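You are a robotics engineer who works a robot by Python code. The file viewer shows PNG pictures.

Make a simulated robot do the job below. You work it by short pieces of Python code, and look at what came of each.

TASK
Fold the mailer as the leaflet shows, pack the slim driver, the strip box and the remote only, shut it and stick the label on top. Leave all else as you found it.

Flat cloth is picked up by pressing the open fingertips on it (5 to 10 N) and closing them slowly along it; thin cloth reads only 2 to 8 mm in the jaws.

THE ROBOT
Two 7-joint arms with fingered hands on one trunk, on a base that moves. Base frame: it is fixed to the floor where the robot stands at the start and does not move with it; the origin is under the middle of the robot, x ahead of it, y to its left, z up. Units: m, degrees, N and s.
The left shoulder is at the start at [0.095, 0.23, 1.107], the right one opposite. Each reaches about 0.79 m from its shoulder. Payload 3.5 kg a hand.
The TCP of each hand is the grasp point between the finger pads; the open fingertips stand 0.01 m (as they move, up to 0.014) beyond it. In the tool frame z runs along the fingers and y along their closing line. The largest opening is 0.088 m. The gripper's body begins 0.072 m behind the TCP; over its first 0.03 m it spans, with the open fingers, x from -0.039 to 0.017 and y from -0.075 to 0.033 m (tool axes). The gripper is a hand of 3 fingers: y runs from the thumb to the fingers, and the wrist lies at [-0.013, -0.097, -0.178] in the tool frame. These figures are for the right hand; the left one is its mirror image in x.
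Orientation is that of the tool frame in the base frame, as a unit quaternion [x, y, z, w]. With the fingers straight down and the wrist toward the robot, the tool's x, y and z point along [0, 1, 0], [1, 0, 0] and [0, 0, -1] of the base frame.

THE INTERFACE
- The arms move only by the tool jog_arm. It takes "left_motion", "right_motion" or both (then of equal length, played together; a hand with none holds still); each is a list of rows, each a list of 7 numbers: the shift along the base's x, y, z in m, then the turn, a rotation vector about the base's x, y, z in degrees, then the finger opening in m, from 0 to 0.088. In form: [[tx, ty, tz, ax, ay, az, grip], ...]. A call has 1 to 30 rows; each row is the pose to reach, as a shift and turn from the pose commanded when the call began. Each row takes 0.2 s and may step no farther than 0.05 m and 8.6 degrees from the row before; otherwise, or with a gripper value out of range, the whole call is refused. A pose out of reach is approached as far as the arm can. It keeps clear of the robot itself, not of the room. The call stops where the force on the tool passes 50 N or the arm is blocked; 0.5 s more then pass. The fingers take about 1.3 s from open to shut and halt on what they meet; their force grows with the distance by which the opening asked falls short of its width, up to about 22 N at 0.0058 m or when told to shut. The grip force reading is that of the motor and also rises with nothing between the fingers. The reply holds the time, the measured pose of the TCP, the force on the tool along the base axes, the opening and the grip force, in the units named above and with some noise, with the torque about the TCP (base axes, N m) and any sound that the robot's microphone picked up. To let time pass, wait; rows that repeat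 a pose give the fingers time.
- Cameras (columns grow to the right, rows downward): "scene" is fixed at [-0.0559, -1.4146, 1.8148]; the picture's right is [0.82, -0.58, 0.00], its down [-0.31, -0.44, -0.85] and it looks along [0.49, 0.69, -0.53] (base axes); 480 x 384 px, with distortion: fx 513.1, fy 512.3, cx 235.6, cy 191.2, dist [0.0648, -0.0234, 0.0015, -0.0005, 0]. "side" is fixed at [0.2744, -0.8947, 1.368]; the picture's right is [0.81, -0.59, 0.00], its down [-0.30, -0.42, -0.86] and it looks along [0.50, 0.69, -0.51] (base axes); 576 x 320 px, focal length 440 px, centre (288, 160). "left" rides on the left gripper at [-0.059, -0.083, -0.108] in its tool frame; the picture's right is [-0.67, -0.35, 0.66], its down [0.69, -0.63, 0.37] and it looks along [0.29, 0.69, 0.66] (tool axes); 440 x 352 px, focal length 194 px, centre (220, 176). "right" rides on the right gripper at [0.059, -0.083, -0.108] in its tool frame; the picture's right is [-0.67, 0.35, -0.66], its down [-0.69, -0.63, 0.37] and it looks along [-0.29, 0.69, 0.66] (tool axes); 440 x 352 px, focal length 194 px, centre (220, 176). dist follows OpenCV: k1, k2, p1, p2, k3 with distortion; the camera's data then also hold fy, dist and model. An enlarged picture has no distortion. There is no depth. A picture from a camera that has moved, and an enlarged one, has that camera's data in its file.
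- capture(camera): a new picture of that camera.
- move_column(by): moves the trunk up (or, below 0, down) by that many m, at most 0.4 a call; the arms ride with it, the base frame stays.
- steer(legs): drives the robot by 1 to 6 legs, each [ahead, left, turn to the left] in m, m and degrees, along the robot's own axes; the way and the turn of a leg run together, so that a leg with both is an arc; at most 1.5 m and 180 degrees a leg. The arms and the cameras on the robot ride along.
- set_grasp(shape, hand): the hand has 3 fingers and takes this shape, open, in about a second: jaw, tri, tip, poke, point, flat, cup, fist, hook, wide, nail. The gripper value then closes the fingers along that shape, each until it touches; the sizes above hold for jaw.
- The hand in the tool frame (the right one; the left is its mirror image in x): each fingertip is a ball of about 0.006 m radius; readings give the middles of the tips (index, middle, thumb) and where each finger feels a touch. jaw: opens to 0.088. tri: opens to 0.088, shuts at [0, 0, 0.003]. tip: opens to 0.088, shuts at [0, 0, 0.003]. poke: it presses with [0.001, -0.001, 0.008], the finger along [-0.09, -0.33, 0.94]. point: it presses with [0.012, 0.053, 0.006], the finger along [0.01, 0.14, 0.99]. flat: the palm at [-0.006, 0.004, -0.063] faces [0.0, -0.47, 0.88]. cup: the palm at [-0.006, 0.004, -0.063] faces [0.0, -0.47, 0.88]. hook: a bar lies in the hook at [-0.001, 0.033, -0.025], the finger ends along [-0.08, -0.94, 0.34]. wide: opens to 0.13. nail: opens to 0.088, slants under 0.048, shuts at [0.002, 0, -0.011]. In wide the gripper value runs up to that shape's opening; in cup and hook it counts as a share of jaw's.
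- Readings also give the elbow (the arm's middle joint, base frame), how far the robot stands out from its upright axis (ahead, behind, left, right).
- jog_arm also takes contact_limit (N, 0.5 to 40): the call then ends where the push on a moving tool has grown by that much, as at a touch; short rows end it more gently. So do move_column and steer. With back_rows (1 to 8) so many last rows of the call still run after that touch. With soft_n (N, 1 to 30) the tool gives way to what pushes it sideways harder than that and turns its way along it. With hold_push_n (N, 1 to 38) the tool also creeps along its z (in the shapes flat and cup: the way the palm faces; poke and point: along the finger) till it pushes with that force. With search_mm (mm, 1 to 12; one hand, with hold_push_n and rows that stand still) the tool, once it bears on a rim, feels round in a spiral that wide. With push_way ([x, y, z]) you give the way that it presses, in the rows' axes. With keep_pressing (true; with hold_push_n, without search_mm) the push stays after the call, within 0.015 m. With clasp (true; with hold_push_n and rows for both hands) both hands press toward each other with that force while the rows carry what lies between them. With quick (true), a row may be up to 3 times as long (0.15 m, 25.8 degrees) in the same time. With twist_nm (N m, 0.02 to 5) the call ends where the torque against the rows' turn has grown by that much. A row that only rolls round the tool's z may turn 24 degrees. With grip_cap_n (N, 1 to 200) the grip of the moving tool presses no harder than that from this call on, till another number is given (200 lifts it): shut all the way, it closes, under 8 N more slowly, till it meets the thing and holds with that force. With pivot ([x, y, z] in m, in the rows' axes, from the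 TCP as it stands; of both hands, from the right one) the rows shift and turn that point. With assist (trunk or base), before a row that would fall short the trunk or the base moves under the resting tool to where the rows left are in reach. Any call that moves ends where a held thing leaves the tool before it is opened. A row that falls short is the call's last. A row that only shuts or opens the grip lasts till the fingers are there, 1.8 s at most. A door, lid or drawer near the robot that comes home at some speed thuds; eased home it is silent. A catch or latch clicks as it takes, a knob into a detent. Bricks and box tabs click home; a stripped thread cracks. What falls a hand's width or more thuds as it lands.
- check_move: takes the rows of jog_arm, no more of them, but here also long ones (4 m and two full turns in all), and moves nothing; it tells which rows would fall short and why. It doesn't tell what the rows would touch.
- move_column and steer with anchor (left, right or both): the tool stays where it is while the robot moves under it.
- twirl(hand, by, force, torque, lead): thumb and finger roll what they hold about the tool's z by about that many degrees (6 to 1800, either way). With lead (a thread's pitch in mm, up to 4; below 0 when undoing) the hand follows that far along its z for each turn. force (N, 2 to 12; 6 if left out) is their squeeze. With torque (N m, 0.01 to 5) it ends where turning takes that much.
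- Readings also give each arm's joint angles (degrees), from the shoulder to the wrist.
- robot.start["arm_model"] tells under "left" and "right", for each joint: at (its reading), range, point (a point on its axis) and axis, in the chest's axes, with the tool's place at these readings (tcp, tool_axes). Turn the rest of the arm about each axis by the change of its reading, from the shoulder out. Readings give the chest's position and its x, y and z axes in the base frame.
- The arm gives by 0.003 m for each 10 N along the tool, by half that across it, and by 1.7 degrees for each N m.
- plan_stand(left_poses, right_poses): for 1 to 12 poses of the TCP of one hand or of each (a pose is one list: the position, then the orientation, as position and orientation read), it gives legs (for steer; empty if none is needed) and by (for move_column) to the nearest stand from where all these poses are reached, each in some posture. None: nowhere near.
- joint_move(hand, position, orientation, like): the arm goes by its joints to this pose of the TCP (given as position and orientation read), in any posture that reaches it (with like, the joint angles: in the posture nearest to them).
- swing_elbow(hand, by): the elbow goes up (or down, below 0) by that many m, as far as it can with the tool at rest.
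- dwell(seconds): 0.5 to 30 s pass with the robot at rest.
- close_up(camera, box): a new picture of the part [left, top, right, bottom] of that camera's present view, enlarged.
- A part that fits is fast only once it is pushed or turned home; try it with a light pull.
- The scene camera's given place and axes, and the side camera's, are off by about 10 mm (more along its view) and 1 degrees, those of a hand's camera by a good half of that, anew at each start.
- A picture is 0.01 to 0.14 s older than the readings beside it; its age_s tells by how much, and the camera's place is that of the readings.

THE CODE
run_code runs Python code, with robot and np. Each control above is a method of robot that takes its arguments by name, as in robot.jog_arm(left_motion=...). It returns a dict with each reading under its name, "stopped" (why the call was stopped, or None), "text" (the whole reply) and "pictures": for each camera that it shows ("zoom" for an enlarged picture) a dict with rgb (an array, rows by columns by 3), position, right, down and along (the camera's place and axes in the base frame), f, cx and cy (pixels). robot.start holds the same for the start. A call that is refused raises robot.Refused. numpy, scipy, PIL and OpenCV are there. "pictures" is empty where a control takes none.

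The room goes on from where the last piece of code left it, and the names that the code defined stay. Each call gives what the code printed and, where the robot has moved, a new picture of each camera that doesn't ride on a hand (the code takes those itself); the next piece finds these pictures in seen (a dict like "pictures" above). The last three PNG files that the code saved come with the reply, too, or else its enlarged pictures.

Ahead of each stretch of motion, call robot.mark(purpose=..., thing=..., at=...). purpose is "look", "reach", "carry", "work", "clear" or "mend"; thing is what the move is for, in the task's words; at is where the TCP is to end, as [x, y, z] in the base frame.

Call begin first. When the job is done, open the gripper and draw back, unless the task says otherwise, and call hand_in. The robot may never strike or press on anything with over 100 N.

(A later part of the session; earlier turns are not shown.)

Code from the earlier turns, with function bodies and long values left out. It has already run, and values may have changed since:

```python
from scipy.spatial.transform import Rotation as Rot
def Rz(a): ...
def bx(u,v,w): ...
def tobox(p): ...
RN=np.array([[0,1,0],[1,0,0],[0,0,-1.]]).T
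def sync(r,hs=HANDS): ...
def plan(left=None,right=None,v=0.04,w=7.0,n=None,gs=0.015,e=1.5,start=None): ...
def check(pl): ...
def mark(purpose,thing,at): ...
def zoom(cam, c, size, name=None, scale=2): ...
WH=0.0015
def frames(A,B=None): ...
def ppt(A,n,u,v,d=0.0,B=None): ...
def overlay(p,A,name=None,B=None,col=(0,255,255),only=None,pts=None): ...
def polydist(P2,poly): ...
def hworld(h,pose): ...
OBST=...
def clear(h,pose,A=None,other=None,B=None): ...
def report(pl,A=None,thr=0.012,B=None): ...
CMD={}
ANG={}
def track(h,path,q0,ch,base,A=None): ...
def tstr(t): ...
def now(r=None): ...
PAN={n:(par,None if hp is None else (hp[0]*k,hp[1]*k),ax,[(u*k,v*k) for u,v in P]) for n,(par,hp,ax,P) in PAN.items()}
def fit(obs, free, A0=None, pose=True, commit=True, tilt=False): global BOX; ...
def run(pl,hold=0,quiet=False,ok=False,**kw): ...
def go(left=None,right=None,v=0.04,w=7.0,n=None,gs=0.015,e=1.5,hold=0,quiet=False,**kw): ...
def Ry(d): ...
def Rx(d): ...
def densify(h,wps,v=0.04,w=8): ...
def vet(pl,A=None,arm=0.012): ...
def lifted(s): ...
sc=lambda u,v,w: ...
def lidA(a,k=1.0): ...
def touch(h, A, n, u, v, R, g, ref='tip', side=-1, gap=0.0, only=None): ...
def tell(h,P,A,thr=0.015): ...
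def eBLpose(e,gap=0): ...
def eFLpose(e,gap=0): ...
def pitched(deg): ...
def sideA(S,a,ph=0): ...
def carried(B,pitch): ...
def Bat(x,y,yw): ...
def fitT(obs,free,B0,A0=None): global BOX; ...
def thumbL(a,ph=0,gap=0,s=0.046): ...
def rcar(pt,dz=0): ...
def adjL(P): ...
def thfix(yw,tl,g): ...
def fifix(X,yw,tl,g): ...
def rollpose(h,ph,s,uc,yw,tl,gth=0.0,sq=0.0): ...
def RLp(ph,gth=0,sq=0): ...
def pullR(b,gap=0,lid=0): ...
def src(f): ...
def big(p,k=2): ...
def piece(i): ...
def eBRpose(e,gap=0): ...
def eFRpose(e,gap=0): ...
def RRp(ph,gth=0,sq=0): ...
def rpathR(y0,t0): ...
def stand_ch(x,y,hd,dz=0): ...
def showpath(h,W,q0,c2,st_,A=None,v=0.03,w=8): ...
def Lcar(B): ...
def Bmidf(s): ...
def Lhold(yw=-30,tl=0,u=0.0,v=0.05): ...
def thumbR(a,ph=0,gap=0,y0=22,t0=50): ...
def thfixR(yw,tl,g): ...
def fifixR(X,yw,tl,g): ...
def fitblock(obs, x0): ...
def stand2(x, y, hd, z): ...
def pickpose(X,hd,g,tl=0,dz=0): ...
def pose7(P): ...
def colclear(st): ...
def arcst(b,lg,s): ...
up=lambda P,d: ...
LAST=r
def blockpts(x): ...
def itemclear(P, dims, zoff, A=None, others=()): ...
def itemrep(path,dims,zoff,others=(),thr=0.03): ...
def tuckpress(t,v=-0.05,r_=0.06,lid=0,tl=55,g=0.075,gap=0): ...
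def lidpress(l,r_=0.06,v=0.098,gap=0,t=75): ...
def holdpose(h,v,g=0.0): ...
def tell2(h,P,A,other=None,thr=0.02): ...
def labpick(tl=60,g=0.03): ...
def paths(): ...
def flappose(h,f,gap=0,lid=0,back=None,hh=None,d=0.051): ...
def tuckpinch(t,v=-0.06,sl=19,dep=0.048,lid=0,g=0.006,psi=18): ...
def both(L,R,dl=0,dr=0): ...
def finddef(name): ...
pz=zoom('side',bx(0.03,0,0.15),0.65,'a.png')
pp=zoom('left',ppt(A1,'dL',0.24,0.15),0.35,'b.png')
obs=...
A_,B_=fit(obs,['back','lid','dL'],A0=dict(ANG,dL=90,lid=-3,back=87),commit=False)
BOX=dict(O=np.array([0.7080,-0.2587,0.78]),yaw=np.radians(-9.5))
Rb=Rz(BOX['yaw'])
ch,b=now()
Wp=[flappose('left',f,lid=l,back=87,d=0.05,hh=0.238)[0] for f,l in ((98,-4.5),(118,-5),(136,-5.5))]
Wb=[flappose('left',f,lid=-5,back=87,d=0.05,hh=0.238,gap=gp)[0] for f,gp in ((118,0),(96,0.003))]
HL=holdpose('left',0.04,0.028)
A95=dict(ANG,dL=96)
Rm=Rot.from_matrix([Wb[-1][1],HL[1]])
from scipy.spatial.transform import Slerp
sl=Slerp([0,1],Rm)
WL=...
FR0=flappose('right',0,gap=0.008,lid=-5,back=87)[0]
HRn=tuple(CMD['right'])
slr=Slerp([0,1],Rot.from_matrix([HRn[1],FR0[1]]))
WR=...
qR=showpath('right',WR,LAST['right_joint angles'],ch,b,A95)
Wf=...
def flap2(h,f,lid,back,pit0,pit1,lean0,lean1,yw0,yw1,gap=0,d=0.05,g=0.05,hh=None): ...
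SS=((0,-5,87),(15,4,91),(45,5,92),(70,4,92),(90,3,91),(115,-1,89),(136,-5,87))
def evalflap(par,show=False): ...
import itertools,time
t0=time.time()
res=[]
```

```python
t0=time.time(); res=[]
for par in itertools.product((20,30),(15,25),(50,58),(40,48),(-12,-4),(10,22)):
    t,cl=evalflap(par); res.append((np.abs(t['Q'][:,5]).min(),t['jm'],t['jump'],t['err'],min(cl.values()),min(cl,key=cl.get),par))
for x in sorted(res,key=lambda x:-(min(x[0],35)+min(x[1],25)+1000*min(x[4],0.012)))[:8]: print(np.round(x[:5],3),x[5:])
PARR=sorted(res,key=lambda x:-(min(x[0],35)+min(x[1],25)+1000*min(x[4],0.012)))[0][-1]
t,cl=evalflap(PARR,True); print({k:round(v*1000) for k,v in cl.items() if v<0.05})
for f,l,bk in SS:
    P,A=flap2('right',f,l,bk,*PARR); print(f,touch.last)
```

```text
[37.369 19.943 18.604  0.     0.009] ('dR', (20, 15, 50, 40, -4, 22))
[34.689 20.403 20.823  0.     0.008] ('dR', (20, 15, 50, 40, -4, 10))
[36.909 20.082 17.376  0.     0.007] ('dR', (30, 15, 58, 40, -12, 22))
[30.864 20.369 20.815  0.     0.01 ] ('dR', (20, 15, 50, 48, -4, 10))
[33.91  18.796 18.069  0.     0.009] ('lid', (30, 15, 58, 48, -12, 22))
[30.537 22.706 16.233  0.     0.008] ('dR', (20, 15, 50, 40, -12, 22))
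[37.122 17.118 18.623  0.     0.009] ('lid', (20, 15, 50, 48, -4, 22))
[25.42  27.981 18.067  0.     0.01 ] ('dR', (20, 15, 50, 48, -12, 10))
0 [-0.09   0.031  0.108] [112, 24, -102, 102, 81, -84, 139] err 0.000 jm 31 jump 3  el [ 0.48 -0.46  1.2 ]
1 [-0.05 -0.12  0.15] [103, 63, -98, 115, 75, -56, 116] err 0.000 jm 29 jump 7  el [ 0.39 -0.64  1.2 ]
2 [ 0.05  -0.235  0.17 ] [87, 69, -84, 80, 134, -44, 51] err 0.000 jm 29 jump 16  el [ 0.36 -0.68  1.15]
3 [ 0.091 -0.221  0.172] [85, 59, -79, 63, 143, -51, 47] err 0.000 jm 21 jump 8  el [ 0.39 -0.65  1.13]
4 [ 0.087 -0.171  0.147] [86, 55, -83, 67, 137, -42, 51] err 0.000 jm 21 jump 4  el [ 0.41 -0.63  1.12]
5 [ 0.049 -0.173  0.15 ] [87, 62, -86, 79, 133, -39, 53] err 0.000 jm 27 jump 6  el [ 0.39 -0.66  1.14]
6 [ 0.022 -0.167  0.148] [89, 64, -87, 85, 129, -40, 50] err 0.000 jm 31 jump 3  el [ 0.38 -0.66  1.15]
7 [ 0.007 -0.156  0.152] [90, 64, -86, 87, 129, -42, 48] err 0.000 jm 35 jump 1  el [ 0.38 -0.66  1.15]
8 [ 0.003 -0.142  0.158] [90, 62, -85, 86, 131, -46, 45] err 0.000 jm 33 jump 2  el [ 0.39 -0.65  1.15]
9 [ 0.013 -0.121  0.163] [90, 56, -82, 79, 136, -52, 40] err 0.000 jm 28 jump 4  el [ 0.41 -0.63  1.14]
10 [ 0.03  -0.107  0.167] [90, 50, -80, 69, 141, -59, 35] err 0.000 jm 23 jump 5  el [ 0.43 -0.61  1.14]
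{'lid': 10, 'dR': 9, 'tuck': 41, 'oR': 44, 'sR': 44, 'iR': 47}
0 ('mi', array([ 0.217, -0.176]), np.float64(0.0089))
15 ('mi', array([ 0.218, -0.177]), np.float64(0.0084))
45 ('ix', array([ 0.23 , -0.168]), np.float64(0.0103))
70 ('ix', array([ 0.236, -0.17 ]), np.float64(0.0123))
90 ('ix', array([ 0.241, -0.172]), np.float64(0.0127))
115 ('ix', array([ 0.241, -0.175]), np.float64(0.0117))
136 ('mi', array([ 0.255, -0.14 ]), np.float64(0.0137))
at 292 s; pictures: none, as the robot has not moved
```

```python
def lever(par):
    m=9
    for f,l,bk in SS:
        flap2('right',f,l,bk,*par); m=min(m,abs(touch.last[1][1])-0.1219)
    return m
res=[]
for par in itertools.product((20,30),(-5,5,15),(50,),(35,42,50),(-12,-4),(10,22,34,46)):
    lv=lever(par)
    if lv<0.04: continue
    t,cl=evalflap(par); res.append((np.abs(t['Q'][:,5]).min(),t['jm'],t['jump'],t['err'],min(cl.values()),min(cl,key=cl.get),par))
sc=lambda x:-(min(x[0],35)+min(x[1],25)+1000*min(x[4],0.012))
for x in sorted(res,key=sc)[:8]: print(np.round(x[:5],3),x[5:])
PARR=sorted(res,key=sc)[0][-1]
t,cl=evalflap(PARR,True); print({k:round(v*1000) for k,v in cl.items() if v<0.05})
for f,l,bk in SS:
    P,A=flap2('right',f,l,bk,*PARR); print(f,touch.last)
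```

```text
[33.812 20.362 20.813  0.     0.008] ('dR', (20, 15, 50, 42, -4, 10))
[29.996 20.372 20.815  0.     0.011] ('dR', (20, 15, 50, 50, -4, 10))
[28.296 27.922 17.38   0.     0.008] ('dR', (20, 15, 50, 42, -12, 10))
[36.557 19.973 18.594  0.     0.006] ('dR', (20, 15, 50, 35, -4, 10))
[24.527 27.981 18.071  0.     0.011] ('dR', (20, 15, 50, 50, -12, 10))
[32.767 22.418 14.583  0.     0.005] ('dR', (30, 15, 50, 42, -12, 10))
[30.633 27.96  17.044  0.     0.004] ('dR', (20, 15, 50, 35, -12, 10))
[37.496 21.227 15.13   0.     0.002] ('dR', (30, 15, 50, 35, -12, 10))
0 [-0.09   0.031  0.108] [112, 24, -102, 102, 81, -84, 139] err 0.000 jm 31 jump 3  el [ 0.48 -0.46  1.2 ]
1 [-0.05 -0.12  0.15] [103, 63, -98, 115, 75, -56, 116] err 0.000 jm 29 jump 7  el [ 0.39 -0.64  1.2 ]
2 [ 0.05  -0.235  0.17 ] [87, 69, -84, 80, 134, -44, 51] err 0.000 jm 29 jump 16  el [ 0.36 -0.68  1.15]
3 [ 0.091 -0.221  0.172] [85, 59, -79, 63, 143, -51, 47] err 0.000 jm 21 jump 8  el [ 0.39 -0.65  1.13]
4 [ 0.087 -0.171  0.147] [86, 55, -83, 67, 137, -42, 51] err 0.000 jm 21 jump 4  el [ 0.41 -0.63  1.12]
5 [ 0.049 -0.172  0.15 ] [88, 62, -87, 80, 131, -37, 55] err 0.000 jm 27 jump 7  el [ 0.38 -0.66  1.14]
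6 [ 0.021 -0.165  0.148] [90, 65, -90, 88, 125, -34, 57] err 0.000 jm 33 jump 4  el [ 0.38 -0.66  1.16]
7 [ 0.007 -0.152  0.152] [93, 65, -92, 92, 121, -34, 58] err 0.000 jm 39 jump 2  el [ 0.38 -0.66  1.17]
8 [ 0.003 -0.138  0.158] [93, 64, -92, 92, 122, -35, 58] err 0.000 jm 42 jump 1  el [ 0.38 -0.66  1.17]
9 [ 0.012 -0.116  0.163] [94, 60, -89, 87, 125, -38, 55] err 0.000 jm 39 jump 2  el [ 0.4  -0.64  1.16]
10 [ 0.03  -0.099  0.167] [93, 55, -87, 80, 130, -43, 51] err 0.000 jm 34 jump 4  el [ 0.41 -0.62  1.15]
{'lid': 13, 'dR': 8, 'tuck': 48, 'oR': 44, 'sR': 44, 'iR': 46}
0 ('mi', array([ 0.217, -0.176]), np.float64(0.0089))
15 ('mi', array([ 0.218, -0.177]), np.float64(0.0086))
45 ('ix', array([ 0.23 , -0.167]), np.float64(0.0099))
70 ('ix', array([ 0.236, -0.169]), np.float64(0.0119))
90 ('ix', array([ 0.241, -0.171]), np.float64(0.0126))
115 ('ix', array([ 0.241, -0.174]), np.float64(0.0121))
136 ('ix', array([ 0.241, -0.176]), np.float64(0.0104))
at 292 s; pictures: none, as the robot has not moved
```

```python
for f,l in ((98,-4.5),(118,-5),(136,-5.5)):
    flappose('left',f,lid=l,back=87,d=0.05,hh=0.238); print(touch.last)
p1=plan(left=Wp,v=0.018,w=5)['left']
p2=plan(left=Wb,v=0.022,w=5,start={'left':list(Wp[-1])})['left']
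pl={'left':p1+p2}
vet(pl,None)
mark('work','left dust flap',Wp[-1][0])
r=run({'left':p1})
ppA=zoom('left',ppt(dict(ANG,dL=130),'dL',0.24,0.15),0.35,'c.png')
pzA=zoom('side',bx(0.03,0,0.15),0.65)
r=run({'left':p2})
pz=zoom('side',bx(0.03,0,0.15),0.65,'a.png')
pp=zoom('left',ppt(A95,'dL',0.24,0.15),0.35,'b.png')
```

```text
('ix', array([0.243, 0.174]), np.float64(0.0125))
('ix', array([0.243, 0.175]), np.float64(0.0117))
('ix', array([0.243, 0.176]), np.float64(0.0104))
left 8 rows: dL -9mm(ix,row5)
left err 0.000 jm 34 jump 7 mailer 67 q0 [50, 63, -43, 110, 53, -46, 96] qN [52, 62, -43, 109, 52, -47, 97]
every row is in reach
t=293.2 stopped=None
 L box=[0.0295 0.086  0.1554] err=[ 0.  -0.4  2.3] ang=0.2 F=[-0.4  1.8  0.3] M=[0.02, 0.0, 0.06] w=0.0492 gf=0.0 q=[50, 51, -40, 110, 38, -56, 106]
 R box=[-0.0882  0.0317  0.0678] err=[ 2.1 -0.2  4.9] ang=0.3 F=[ 0.6 -1.7 20.4] M=[-0.02, 0.03, 0.0] w=0.0072 gf=20.0 q=[108, 21, -105, 100, 75, -84, 141]
 | left_touch: [[-0.0075, 0.0318, 0.0095], -, -] | right_still pressing with: 22 | right_touch: [[0.0019, 0.0008, 0.0013], [-0.0097, 0.0004, 0.001], [0.0001, -0.0015, -0.0001]] | left joints allow a turn about the tool's z of: [330.0, -80.0] | stops so far: 1
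t=294.4 stopped=None
 L box=[0.0196 0.1252 0.1575] err=[ 0.1 -2.4  1.1] ang=0.3 F=[-0.9  0.2  0.6] M=[-0.03, -0.02, -0.03] w=0.0502 gf=0.1 q=[52, 62, -43, 110, 52, -47, 98]
 R box=[-0.0881  0.0325  0.0655] err=[2.4 0.6 2.6] ang=0.4 F=[ 0.2  0.4 20.8] M=[-0.04, -0.01, 0.02] w=0.0072 gf=19.6 q=[108, 21, -105, 100, 75, -84, 141]
 | right_still pressing with: 22 | right_touch: [[0.0023, 0.0007, 0.0011], [-0.0105, 0.0012, 0.0009], [0.0004, -0.0016, -0.001]] | left joints allow a turn about the tool's z of: [30.0, -70.0] | stops so far: 1
at 294 s; pictures: scene, side, c.png, a.png, b.png
```

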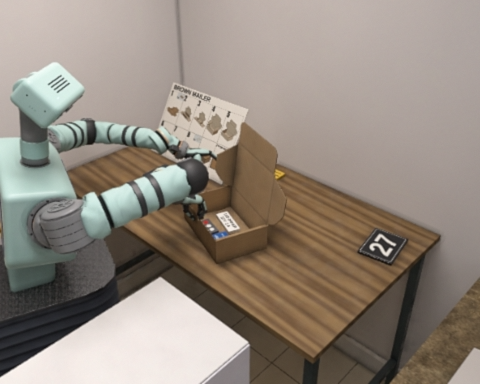

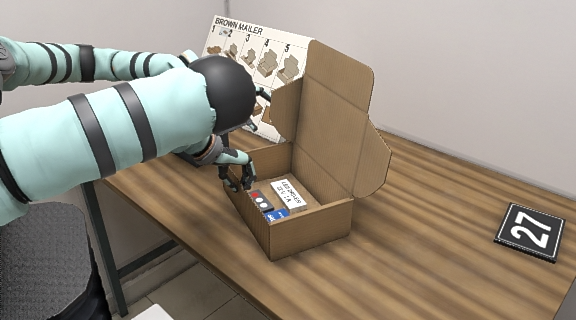

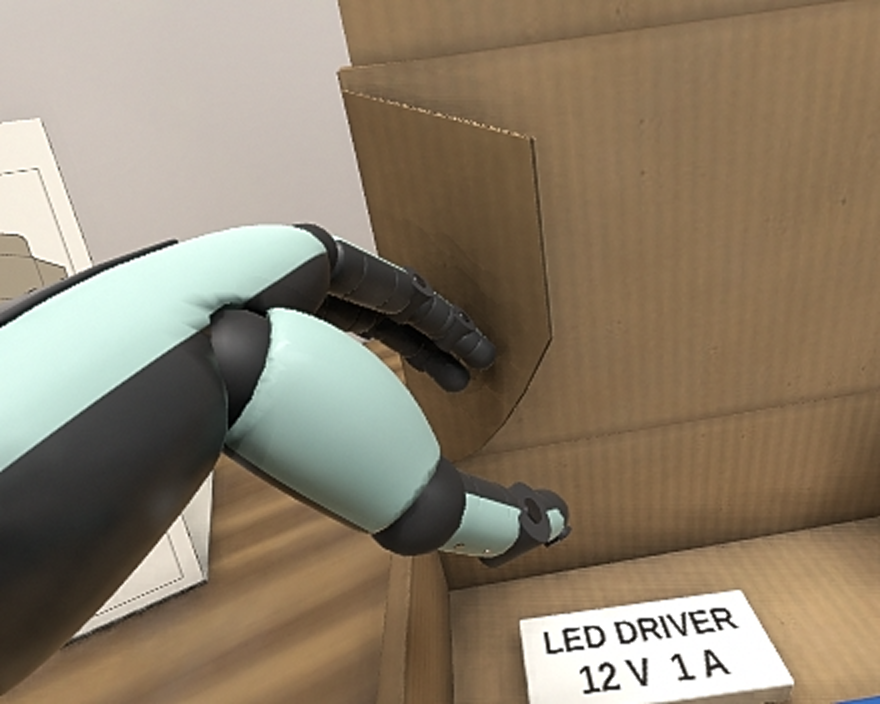

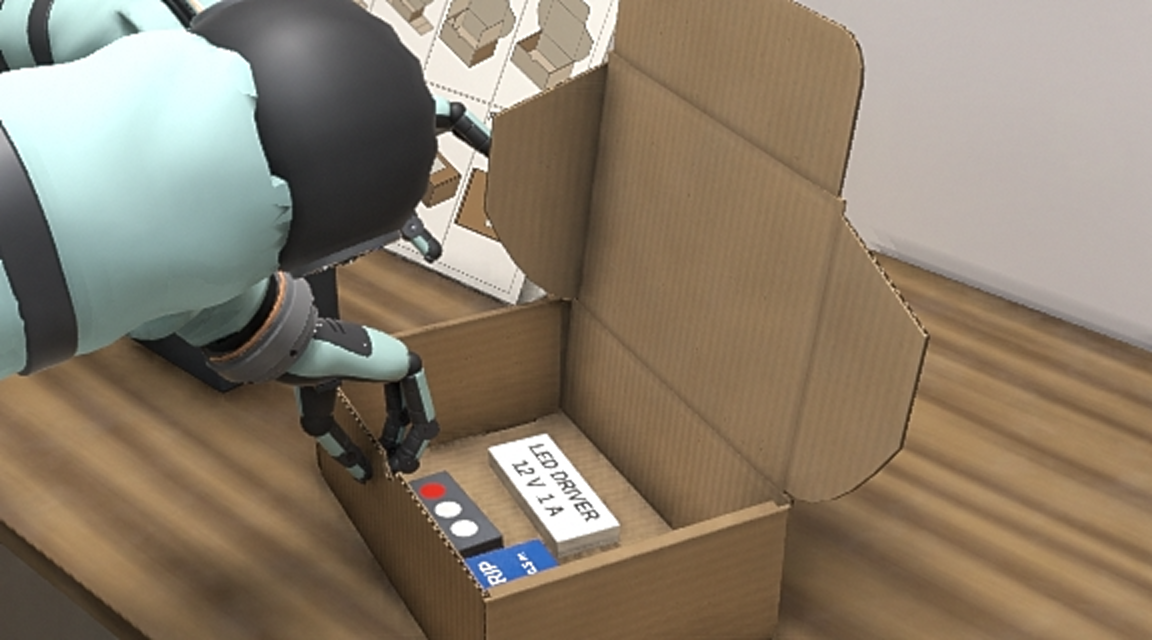

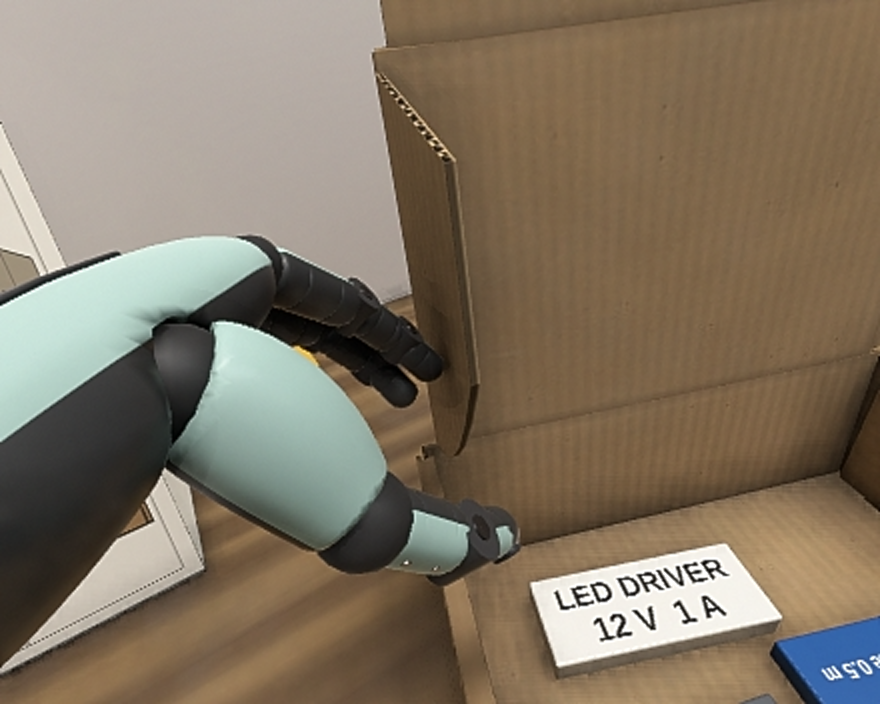

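```python
obs=[(pz,'lid',0.346,-0.1225,0,(843,201)),(pz,'dR',0.311,-0.202,0,(927,336)),(pz,'dR',0.25,-0.202,0,(905,449)),(pz,'dL',0.311,0.202,0,(494,116)),(pz,'dL',0.25,0.202,0,(486,209)),(pz,'lid',0.346,0.1225,0,(612,53)),(pz,'back',0.176,-0.125,0,(785,496)),(pz,'oR',-0.0885,-0.2225,0,(487,601)),(pz,'oR',0.0885,-0.2225,0,(788,505)),(pp,'dL',0.311,0.202,0,(451,160)),(pp,'dL',0.25,0.202,0,(475,384)),(pp,'dL',0.339,0.1225,0,(378,73))]
A_,B_=fit(obs,['back','lid','dL'],A0=dict(ANG,dL=95,lid=-5,back=87),commit=False)
ANG.update(lid=A_['lid'],dL=A_['dL'],back=A_['back'])
HL=(holdpose('left',0.04,0.028)[0]+Rb@[-0.001,0,0],HL[1],0.028)
WL=[(bx(-0.04,0.135,0.155),sl(0.25).as_matrix(),0.04),(bx(-0.088,0.06,0.125),sl(0.9).as_matrix(),0.028),up(HL,0.03),HL]
FR0=flap2('right',0,ANG['lid'],ANG['back'],*PARR,gap=0.009)[0]
s_=Slerp([0,1],Rot.from_matrix([HRn[1],FR0[1]]))
H0=tuple(CMD['right'])
WR=[(H0[0]+[0,0,0.055],H0[1],0.028),(bx(-0.055,-0.12,0.155),s_(0.4).as_matrix(),0.04),(bx(0.035,-0.26,0.175),s_(0.9).as_matrix(),0.05),(FR0[0]+Rb@[0.004,-0.06,0.025],FR0[1],0.05),FR0]
rel=[(H0[0]+[0,0,0.003],H0[1],0.028)]
Rr=plan(right=WR,v=0.04,w=7,start={'right':list(rel[0])})['right']
Lr=plan(left=WL,v=0.025,w=5)['left']
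pl=both(Lr,Rr,dl=3)
print(len(Lr),len(Rr))
sav=CMD['right']; CMD['right']=list(rel[0]); report(pl,ANG,thr=0.02); 
for h in pl: print(h,tstr(track(h,pl[h],LAST[h+'_joint angles'],ch,b,ANG)))
CMD['right']=sav
# arm-to-arm distance
print(check(pl))
```

```text
O [ 0.7092 -0.2585  0.78  ] yaw -9.7 {'back': np.float64(86.7), 'lid': np.float64(-4.0), 'dL': np.float64(95.1)} tilt  res mm [0.7 0.9 1.9 0.9 0.7 1.6 0.7 1.6 0.2 2.1 1.  3.7]
11 15
left 15 rows: front 11mm(ix,row13), dL 2mm(ix,row0)
right 15 rows: front 12mm(th,row0), dR 9mm(mi,row14)
left err 0.000 jm 17 jump 10  q0 [52, 62, -43, 109, 52, -47, 97] qN [68, 42, -68, 118, 64, -109, 121]
right err 0.000 jm 18 jump 21 mailer 57 q0 [110, 23, -103, 101, 78, -84, 140] qN [87, 55, -85, 66, 140, -41, 49]
every row is in reach
left fingertips at the last pose, as now bent (base frame): [[0.655, -0.214, 0.848], [0.657, -0.2, 0.848], [0.594, -0.199, 0.846]]
right fingertips at the last pose, as now bent (base frame): [[0.772, -0.442, 0.922], [0.768, -0.449, 0.913], [0.763, -0.442, 0.924]]
at 294 s; pictures: scene, side
```

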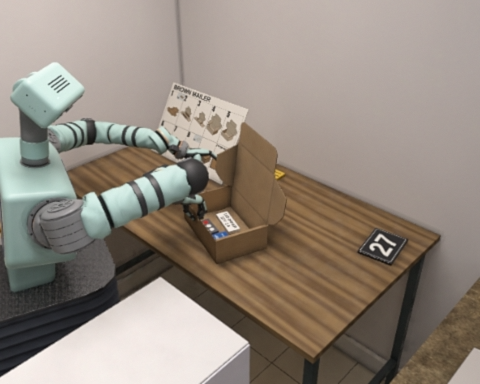

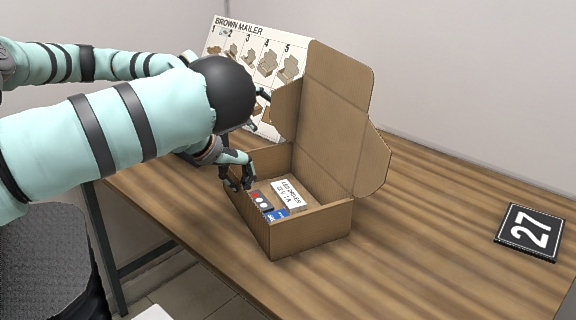

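```python
mark('clear','mailer (front wall)',rel[0][0])
r=run({'right':rel})
mark('reach','right dust flap',FR0[0])
r=run(pl)
sync(r,['right'])
pz=zoom('side',bx(0.03,0,0.13),0.7,'a.png')
overlay(pz,ANG,'b.png')
pp=zoom('right',ppt(ANG,'dR',0.24,-0.15),0.35)
overlay(pp,ANG,'c.png',only=['lid','dR','oR','sR','iR','back'])
```

```text
t=295.2 stopped=None
 L box=[0.02   0.1251 0.1572] err=[ 0.5 -2.5  0.8] ang=0.3 F=[-0.4  0.  -1.2] M=[0.0, -0.03, -0.03] w=0.0502 gf=0.0 q=[52, 63, -43, 110, 52, -47, 98]
 R box=[-0.0905  0.0317  0.061 ] err=[-0.1  0.2 -4.9] ang=0.0 F=[ 0.1 -0.6 -0.1] M=[0.0, -0.01, 0.02] w=0.015 gf=0.0 q=[108, 21, -105, 100, 75, -84, 142]
 | right joints allow a turn about the tool's z of: [40.0, -70.0] | stops so far: 1
t=299.5 stopped=None
 L box=[-0.0916  0.0433  0.0682] err=[ 0.6  3.2 -1.2] ang=0.2 F=[-0.2  0.1 -0.6] M=[0.03, 0.05, 0.01] w=0.027 gf=0.0 q=[67, 43, -67, 120, 64, -110, 122]
 R box=[ 0.0897 -0.1717  0.1432] err=[ 1.3 -1.1 -4. ] ang=0.2 F=[-0.3  0.3 -0.5] M=[0.0, 0.04, 0.01] w=0.0487 gf=0.0 q=[85, 55, -81, 68, 134, -42, 53]
 | left joints allow a turn about the tool's z of: [320.0, -30.0] | right joints allow a turn about the tool's z of: [60.0, -60.0] | stops so far: 1
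at 299 s; pictures: scene, side, a.png, b.png, c.png
```

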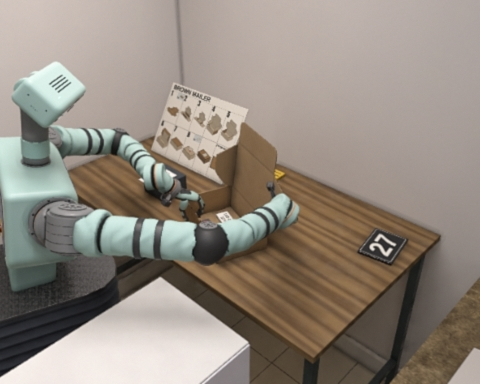

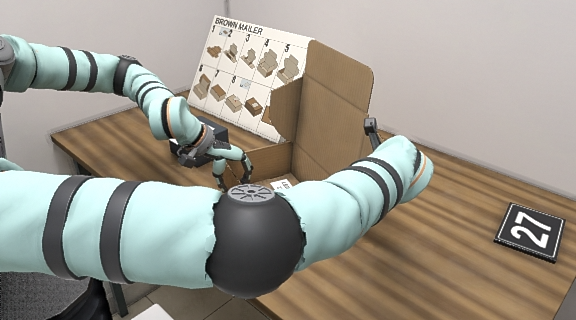

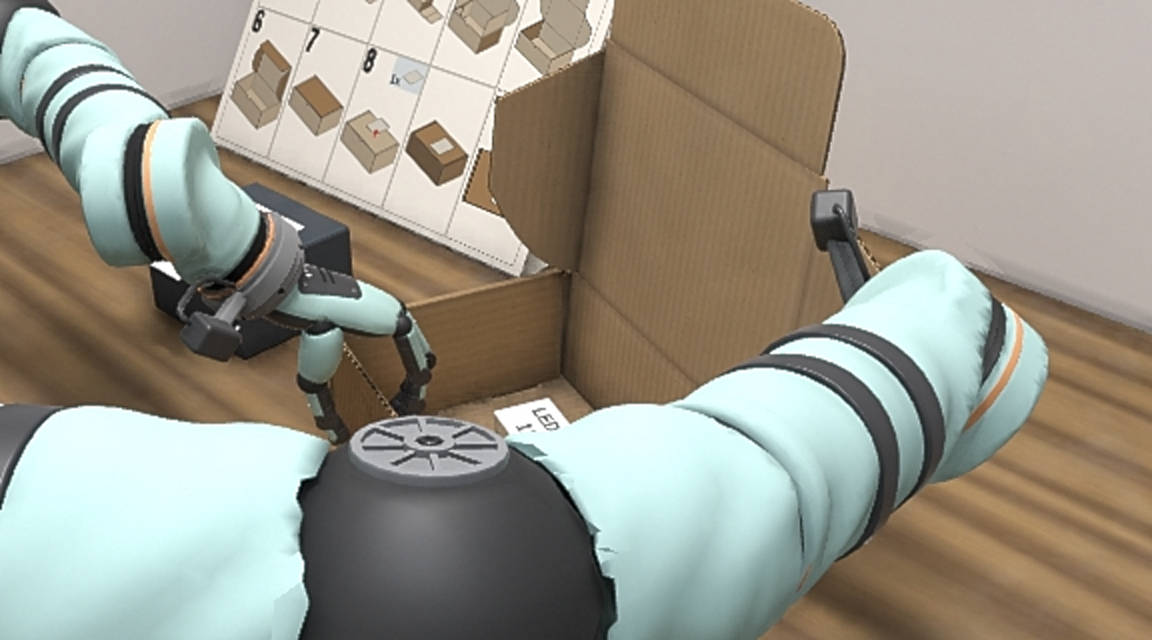

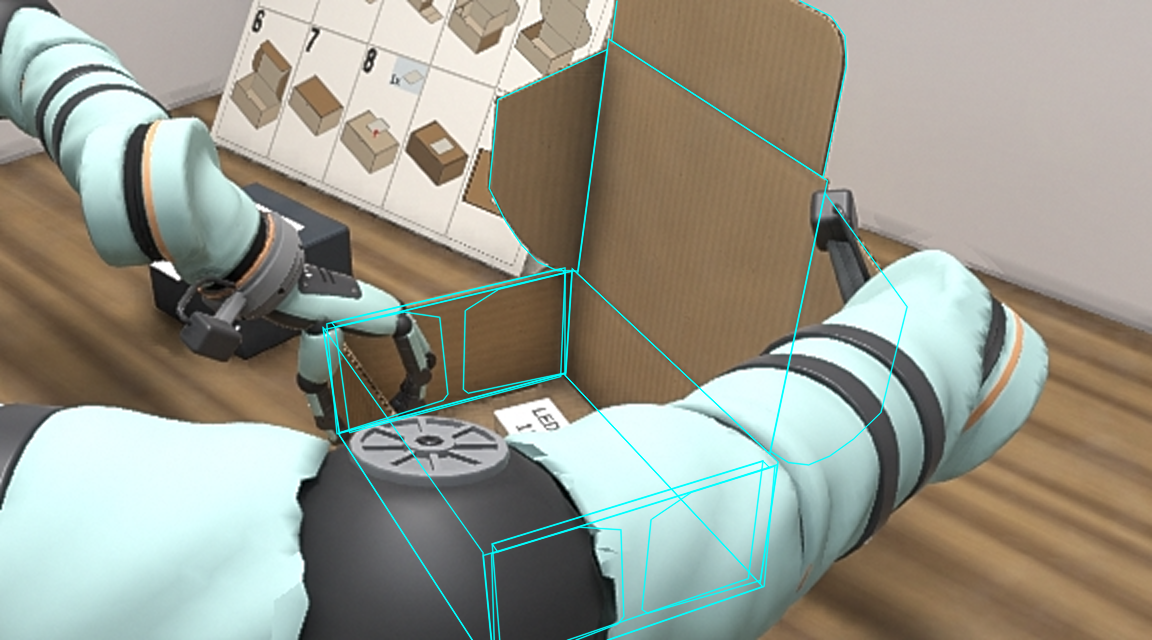

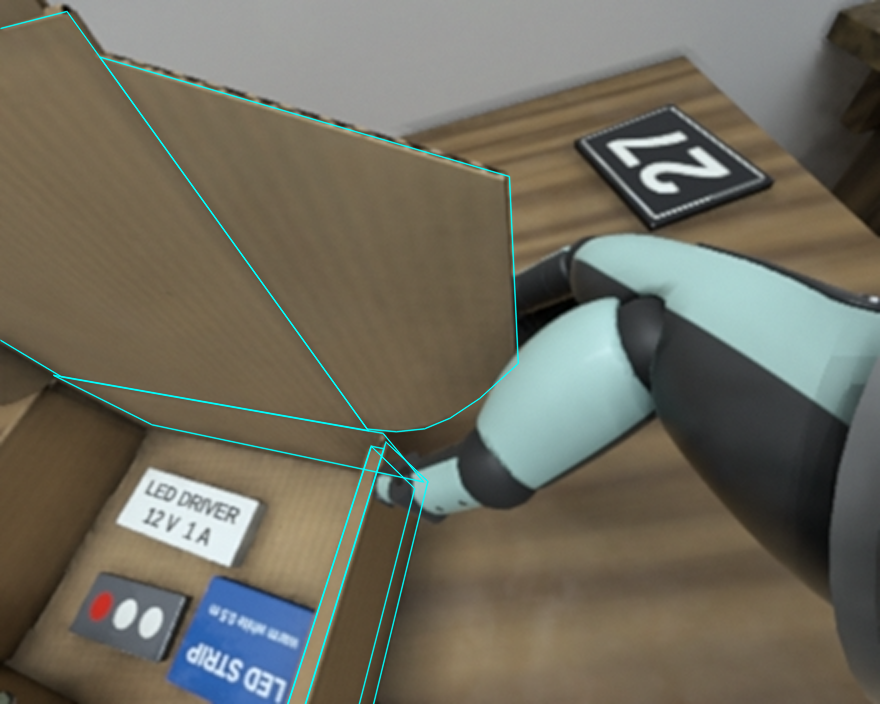

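```python
p,R,_=HL
mark('work','mailer (hold the front wall)',p)
r=go(left=[(p,R,0.0)],n=2,grip_cap_n=20)
r=go(left=[(p+Rb@[0.001,0,0],R,0.0)],n=5,hold_push_n=22,keep_pressing=True)
S=[(0,-4,87),(12,3,91),(45,5,92),(70,4,92),(90,3,91.5)]
PA=[flap2('right',f,l,bk,*PARR) for f,l,bk in S]
pl=plan(right=[P for P,A in PA],v=0.014,w=4)
vet(pl,None)
mark('work','right dust flap',flap2('right',136,-5,87,*PARR)[0][0])
r=run(pl)
A1=PA[-1][1]
pz=zoom('side',bx(0.03,0,0.15),0.65)
overlay(pz,A1,'a.png')
pp=zoom('right',ppt(A1,'dR',0.24,-0.15),0.35,'b.png')
overlay(pp,A1,'c.png',only=['lid','dR','oR','sR','iR','back'])
```

```text
t=301.2 stopped=None
 L box=[-0.0913  0.043   0.0681] err=[ 0.9  2.9 -1.3] ang=0.2 F=[ 0.7 -0.5  0.4] M=[0.01, 0.01, 0.0] w=0.0118 gf=11.0 q=[67, 43, -67, 120, 64, -110, 122]
 R box=[ 0.0898 -0.1718  0.143 ] err=[ 0.1 -0.2 -0.2] ang=0.0 F=[ 0.6  0.1 -0.6] M=[0.02, 0.0, 0.02] w=0.0487 gf=0.1 q=[85, 55, -81, 68, 134, -42, 53]
 | left_mean force: [0.02, -0.04, -0.02] | left_touch: [-, [0.0087, 0.0016, 0.0025], -] | right_mean force: [0.17, 0.17, -0.07] | left joints allow a turn about the tool's z of: [320.0, -30.0] | stops so far: 1
t=302.7 stopped=None
 L box=[-0.0931  0.0411  0.0657] err=[-2.2  1.5 -3.7] ang=0.3 F=[-4.4  2.4 21.2] M=[-0.01, -0.02, -0.03] w=0.008 gf=20.0 q=[67, 43, -67, 119, 62, -109, 121]
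 R box=[ 0.0874 -0.1722  0.1426] err=[-2.3 -0.2 -0.6] ang=0.1 F=[ 0.5 -0.1  0.3] M=[0.01, -0.02, -0.02] w=0.0487 gf=0.1 q=[84, 55, -81, 67, 135, -43, 52]
 | left_still pressing with: 22 | left_touch: [[-0.0053, 0.0017, 0.0005], [0.0089, 0.0021, 0.0016], [-0.0004, -0.0008, -0.0004]] | left joints allow a turn about the tool's z of: [310.0, -30.0] | stops so far: 1
right 9 rows: dR -7mm(mi,row1)
right err 0.000 jm 30 jump 5 mailer 60 q0 [85, 55, -81, 68, 134, -43, 53] qN [91, 64, -89, 92, 119, -36, 61]
every row is in reach
t=305.0 stopped=None
 L box=[-0.0922  0.0406  0.0646] err=[-0.  -0.2  5.3] ang=0.3 F=[-3.7  3.7 20.5] M=[0.0, -0.01, -0.04] w=0.0078 gf=19.8 q=[67, 43, -67, 119, 62, -109, 120]
 R box=[ 0.0007 -0.1405  0.1567] err=[-1.3 -2.7 -0.8] ang=0.5 F=[ 1.2 -1.9 -0.5] M=[-0.03, 0.01, -0.08] w=0.0478 gf=0.0 q=[91, 65, -88, 94, 116, -36, 64]
 | left_still pressing with: 22 | left_touch: [[-0.0045, 0.0019, 0.0006], [0.0084, 0.0017, 0.0007], [0.0007, -0.0009, 0.0005]] | right_touch: [[0.0082, 0.0299, 0.0097], -, -] | right joints allow a turn about the tool's z of: [100.0, -110.0] | stops so far: 1
at 305 s; pictures: scene, side, a.png, b.png, c.png
```

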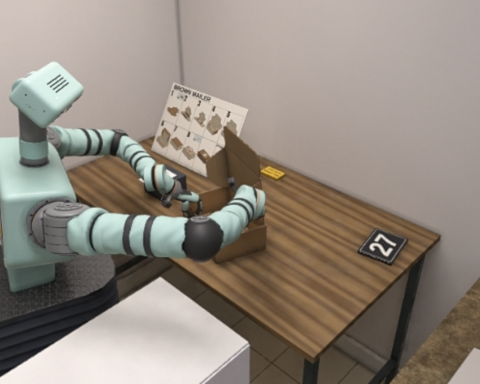

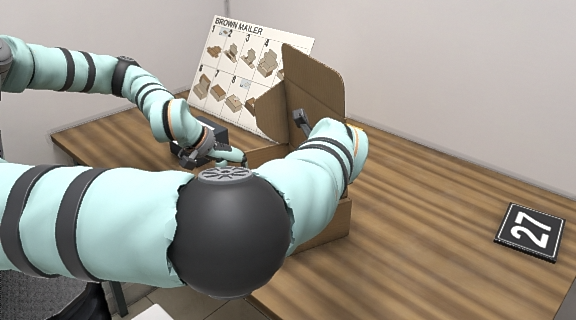

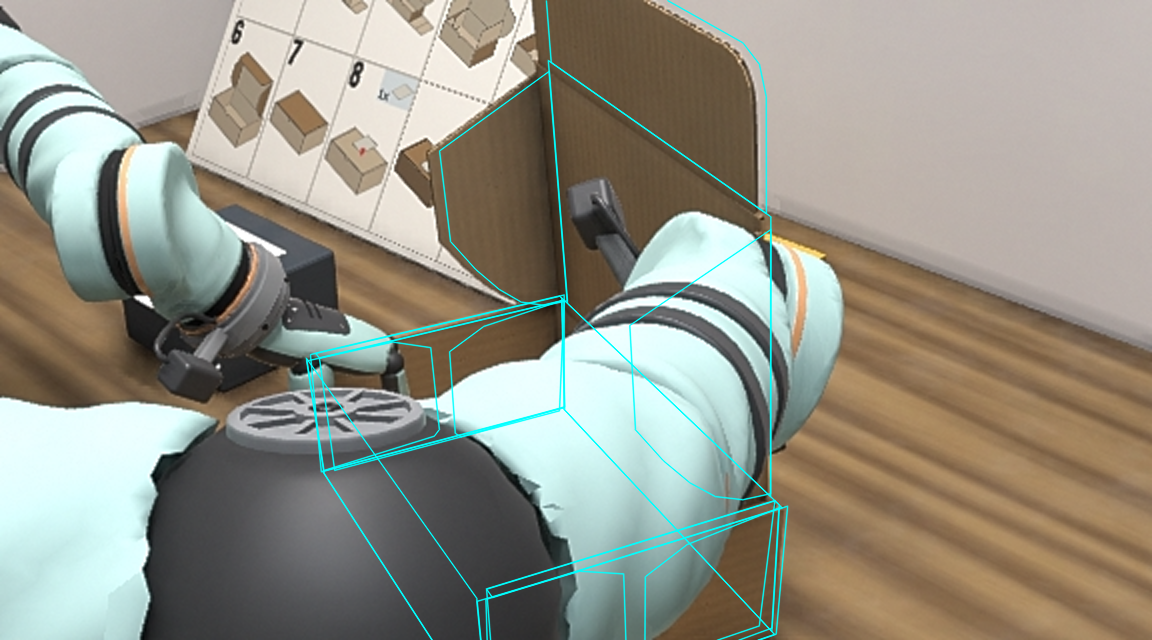

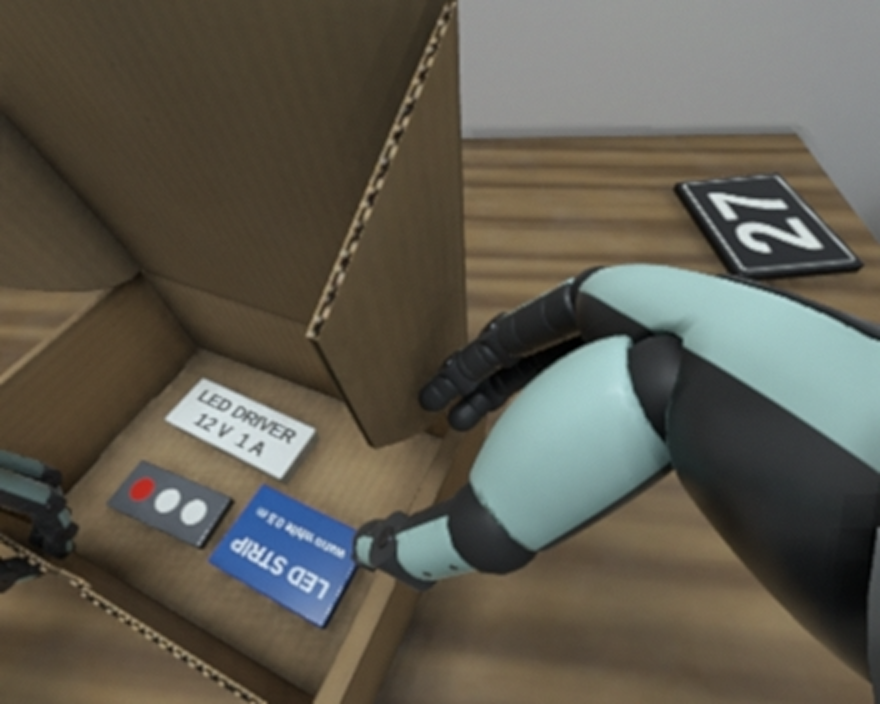

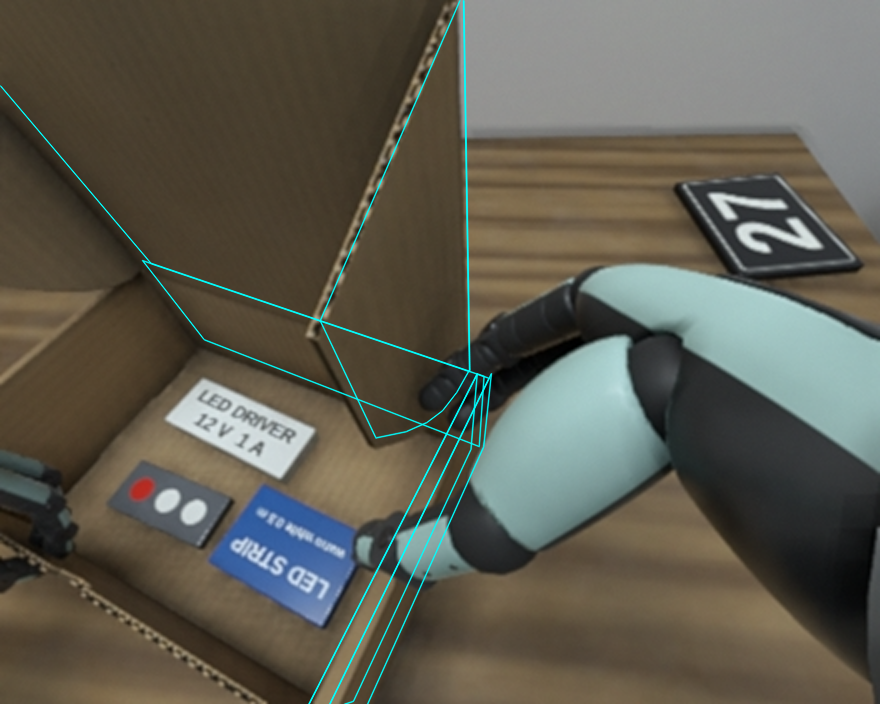

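```python
S=[(103,1.5,91),(116,-0.5,89.5),(127,-2.5,88.5),(136,-4,87.5)]
PA=[flap2('right',f,l,bk,*PARR) for f,l,bk in S]
PA=[((P[0]+Rb@[-0.002,0,0],P[1],P[2]),A) for P,A in PA]
pl=plan(right=[P for P,A in PA],v=0.013,w=4)
vet(pl,None)
r=run(pl)
A1=PA[-1][1]
pz=zoom('side',bx(0.03,0,0.15),0.65)
overlay(pz,A1,'a.png')
pp=zoom('right',ppt(A1,'dR',0.24,-0.15),0.35,'b.png')
overlay(pp,A1,'c.png',only=['lid','dR','oR','sR','iR','back'])
```

```text
right 5 rows: 
right err 0.000 jm 38 jump 4 mailer 68 q0 [91, 63, -87, 92, 119, -38, 61] qN [91, 55, -83, 81, 126, -44, 55]
every row is in reach
t=306.9 stopped=None
 L box=[-0.09    0.0418  0.0646] err=[2.3 0.6 5.3] ang=0.5 F=[ 0.6  1.3 21. ] M=[0.03, -0.09, -0.02] w=0.0078 gf=20.3 q=[67, 43, -67, 119, 63, -109, 121]
 R box=[ 0.0234 -0.0985  0.1668] err=[-2.   0.7  0.9] ang=0.2 F=[-1.1 -3.  -0.1] M=[-0.02, 0.02, -0.05] w=0.0491 gf=0.0 q=[93, 56, -86, 84, 126, -42, 56]
 | left_still pressing with: 22 | left_touch: [[-0.0049, 0.0033, 0.0011], [0.0092, 0.0027, 0.0011], [0.0, 0.0, 0.0005]] | right_touch: [[0.0087, 0.0369, 0.0035], -, -] | right joints allow a turn about the tool's z of: [90.0, -80.0] | stops so far: 1
at 307 s; pictures: scene, side, a.png, b.png, c.png
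```

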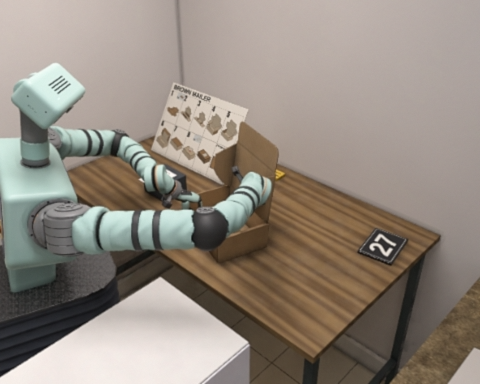

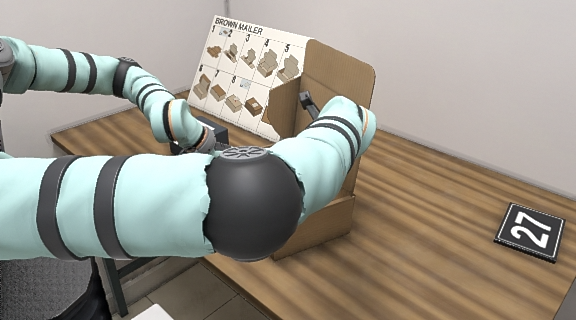

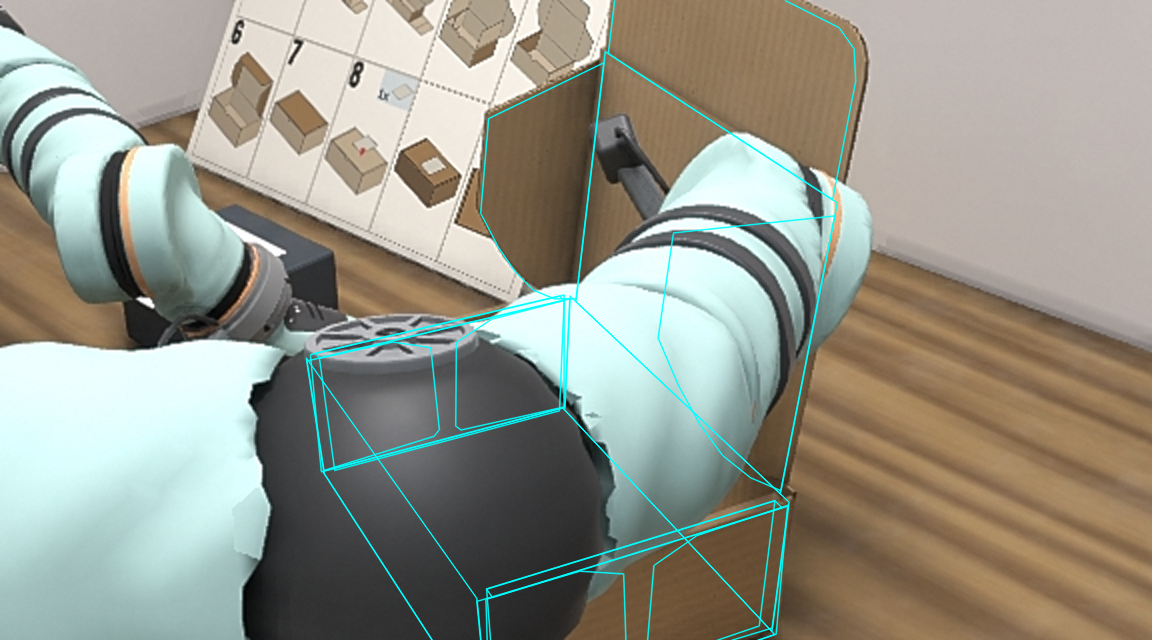

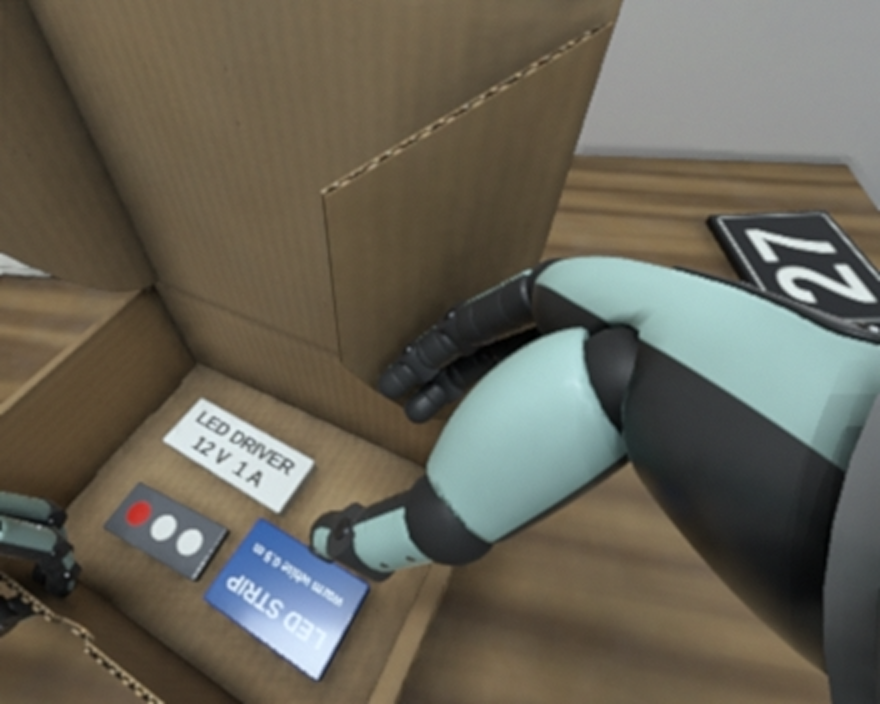

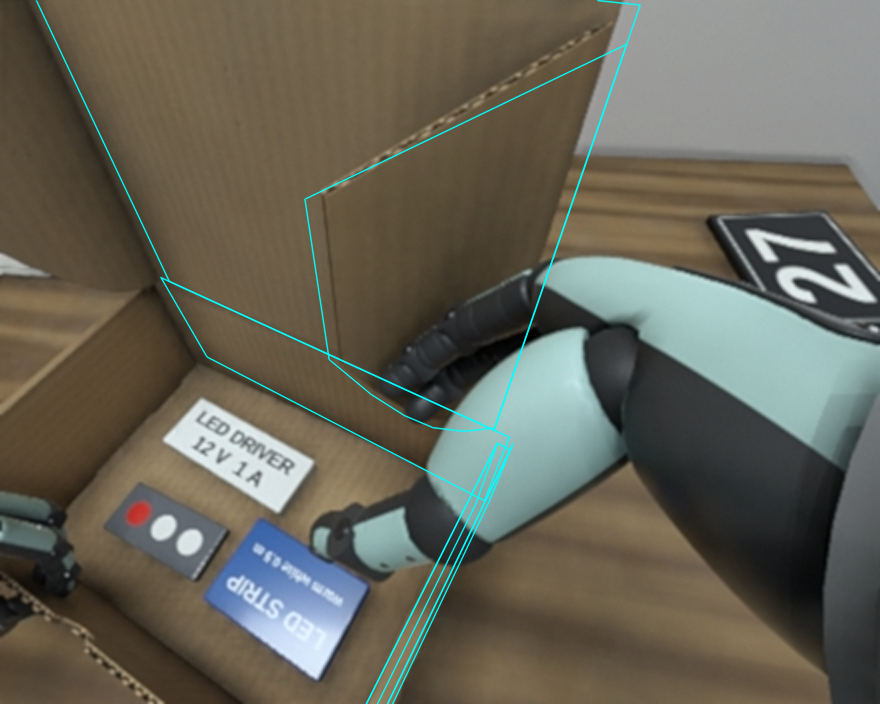

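```python
pz=zoom('side',bx(0.03,0,0.14),0.75,'a.png')
ps=zoom('scene',bx(0.03,0,0.14),0.6,'b.png')
pq=zoom('left',bx(0.06,-0.05,0.13),0.5,'c.png')
```

```text
at 307 s; pictures: a.png, b.png, c.png
```

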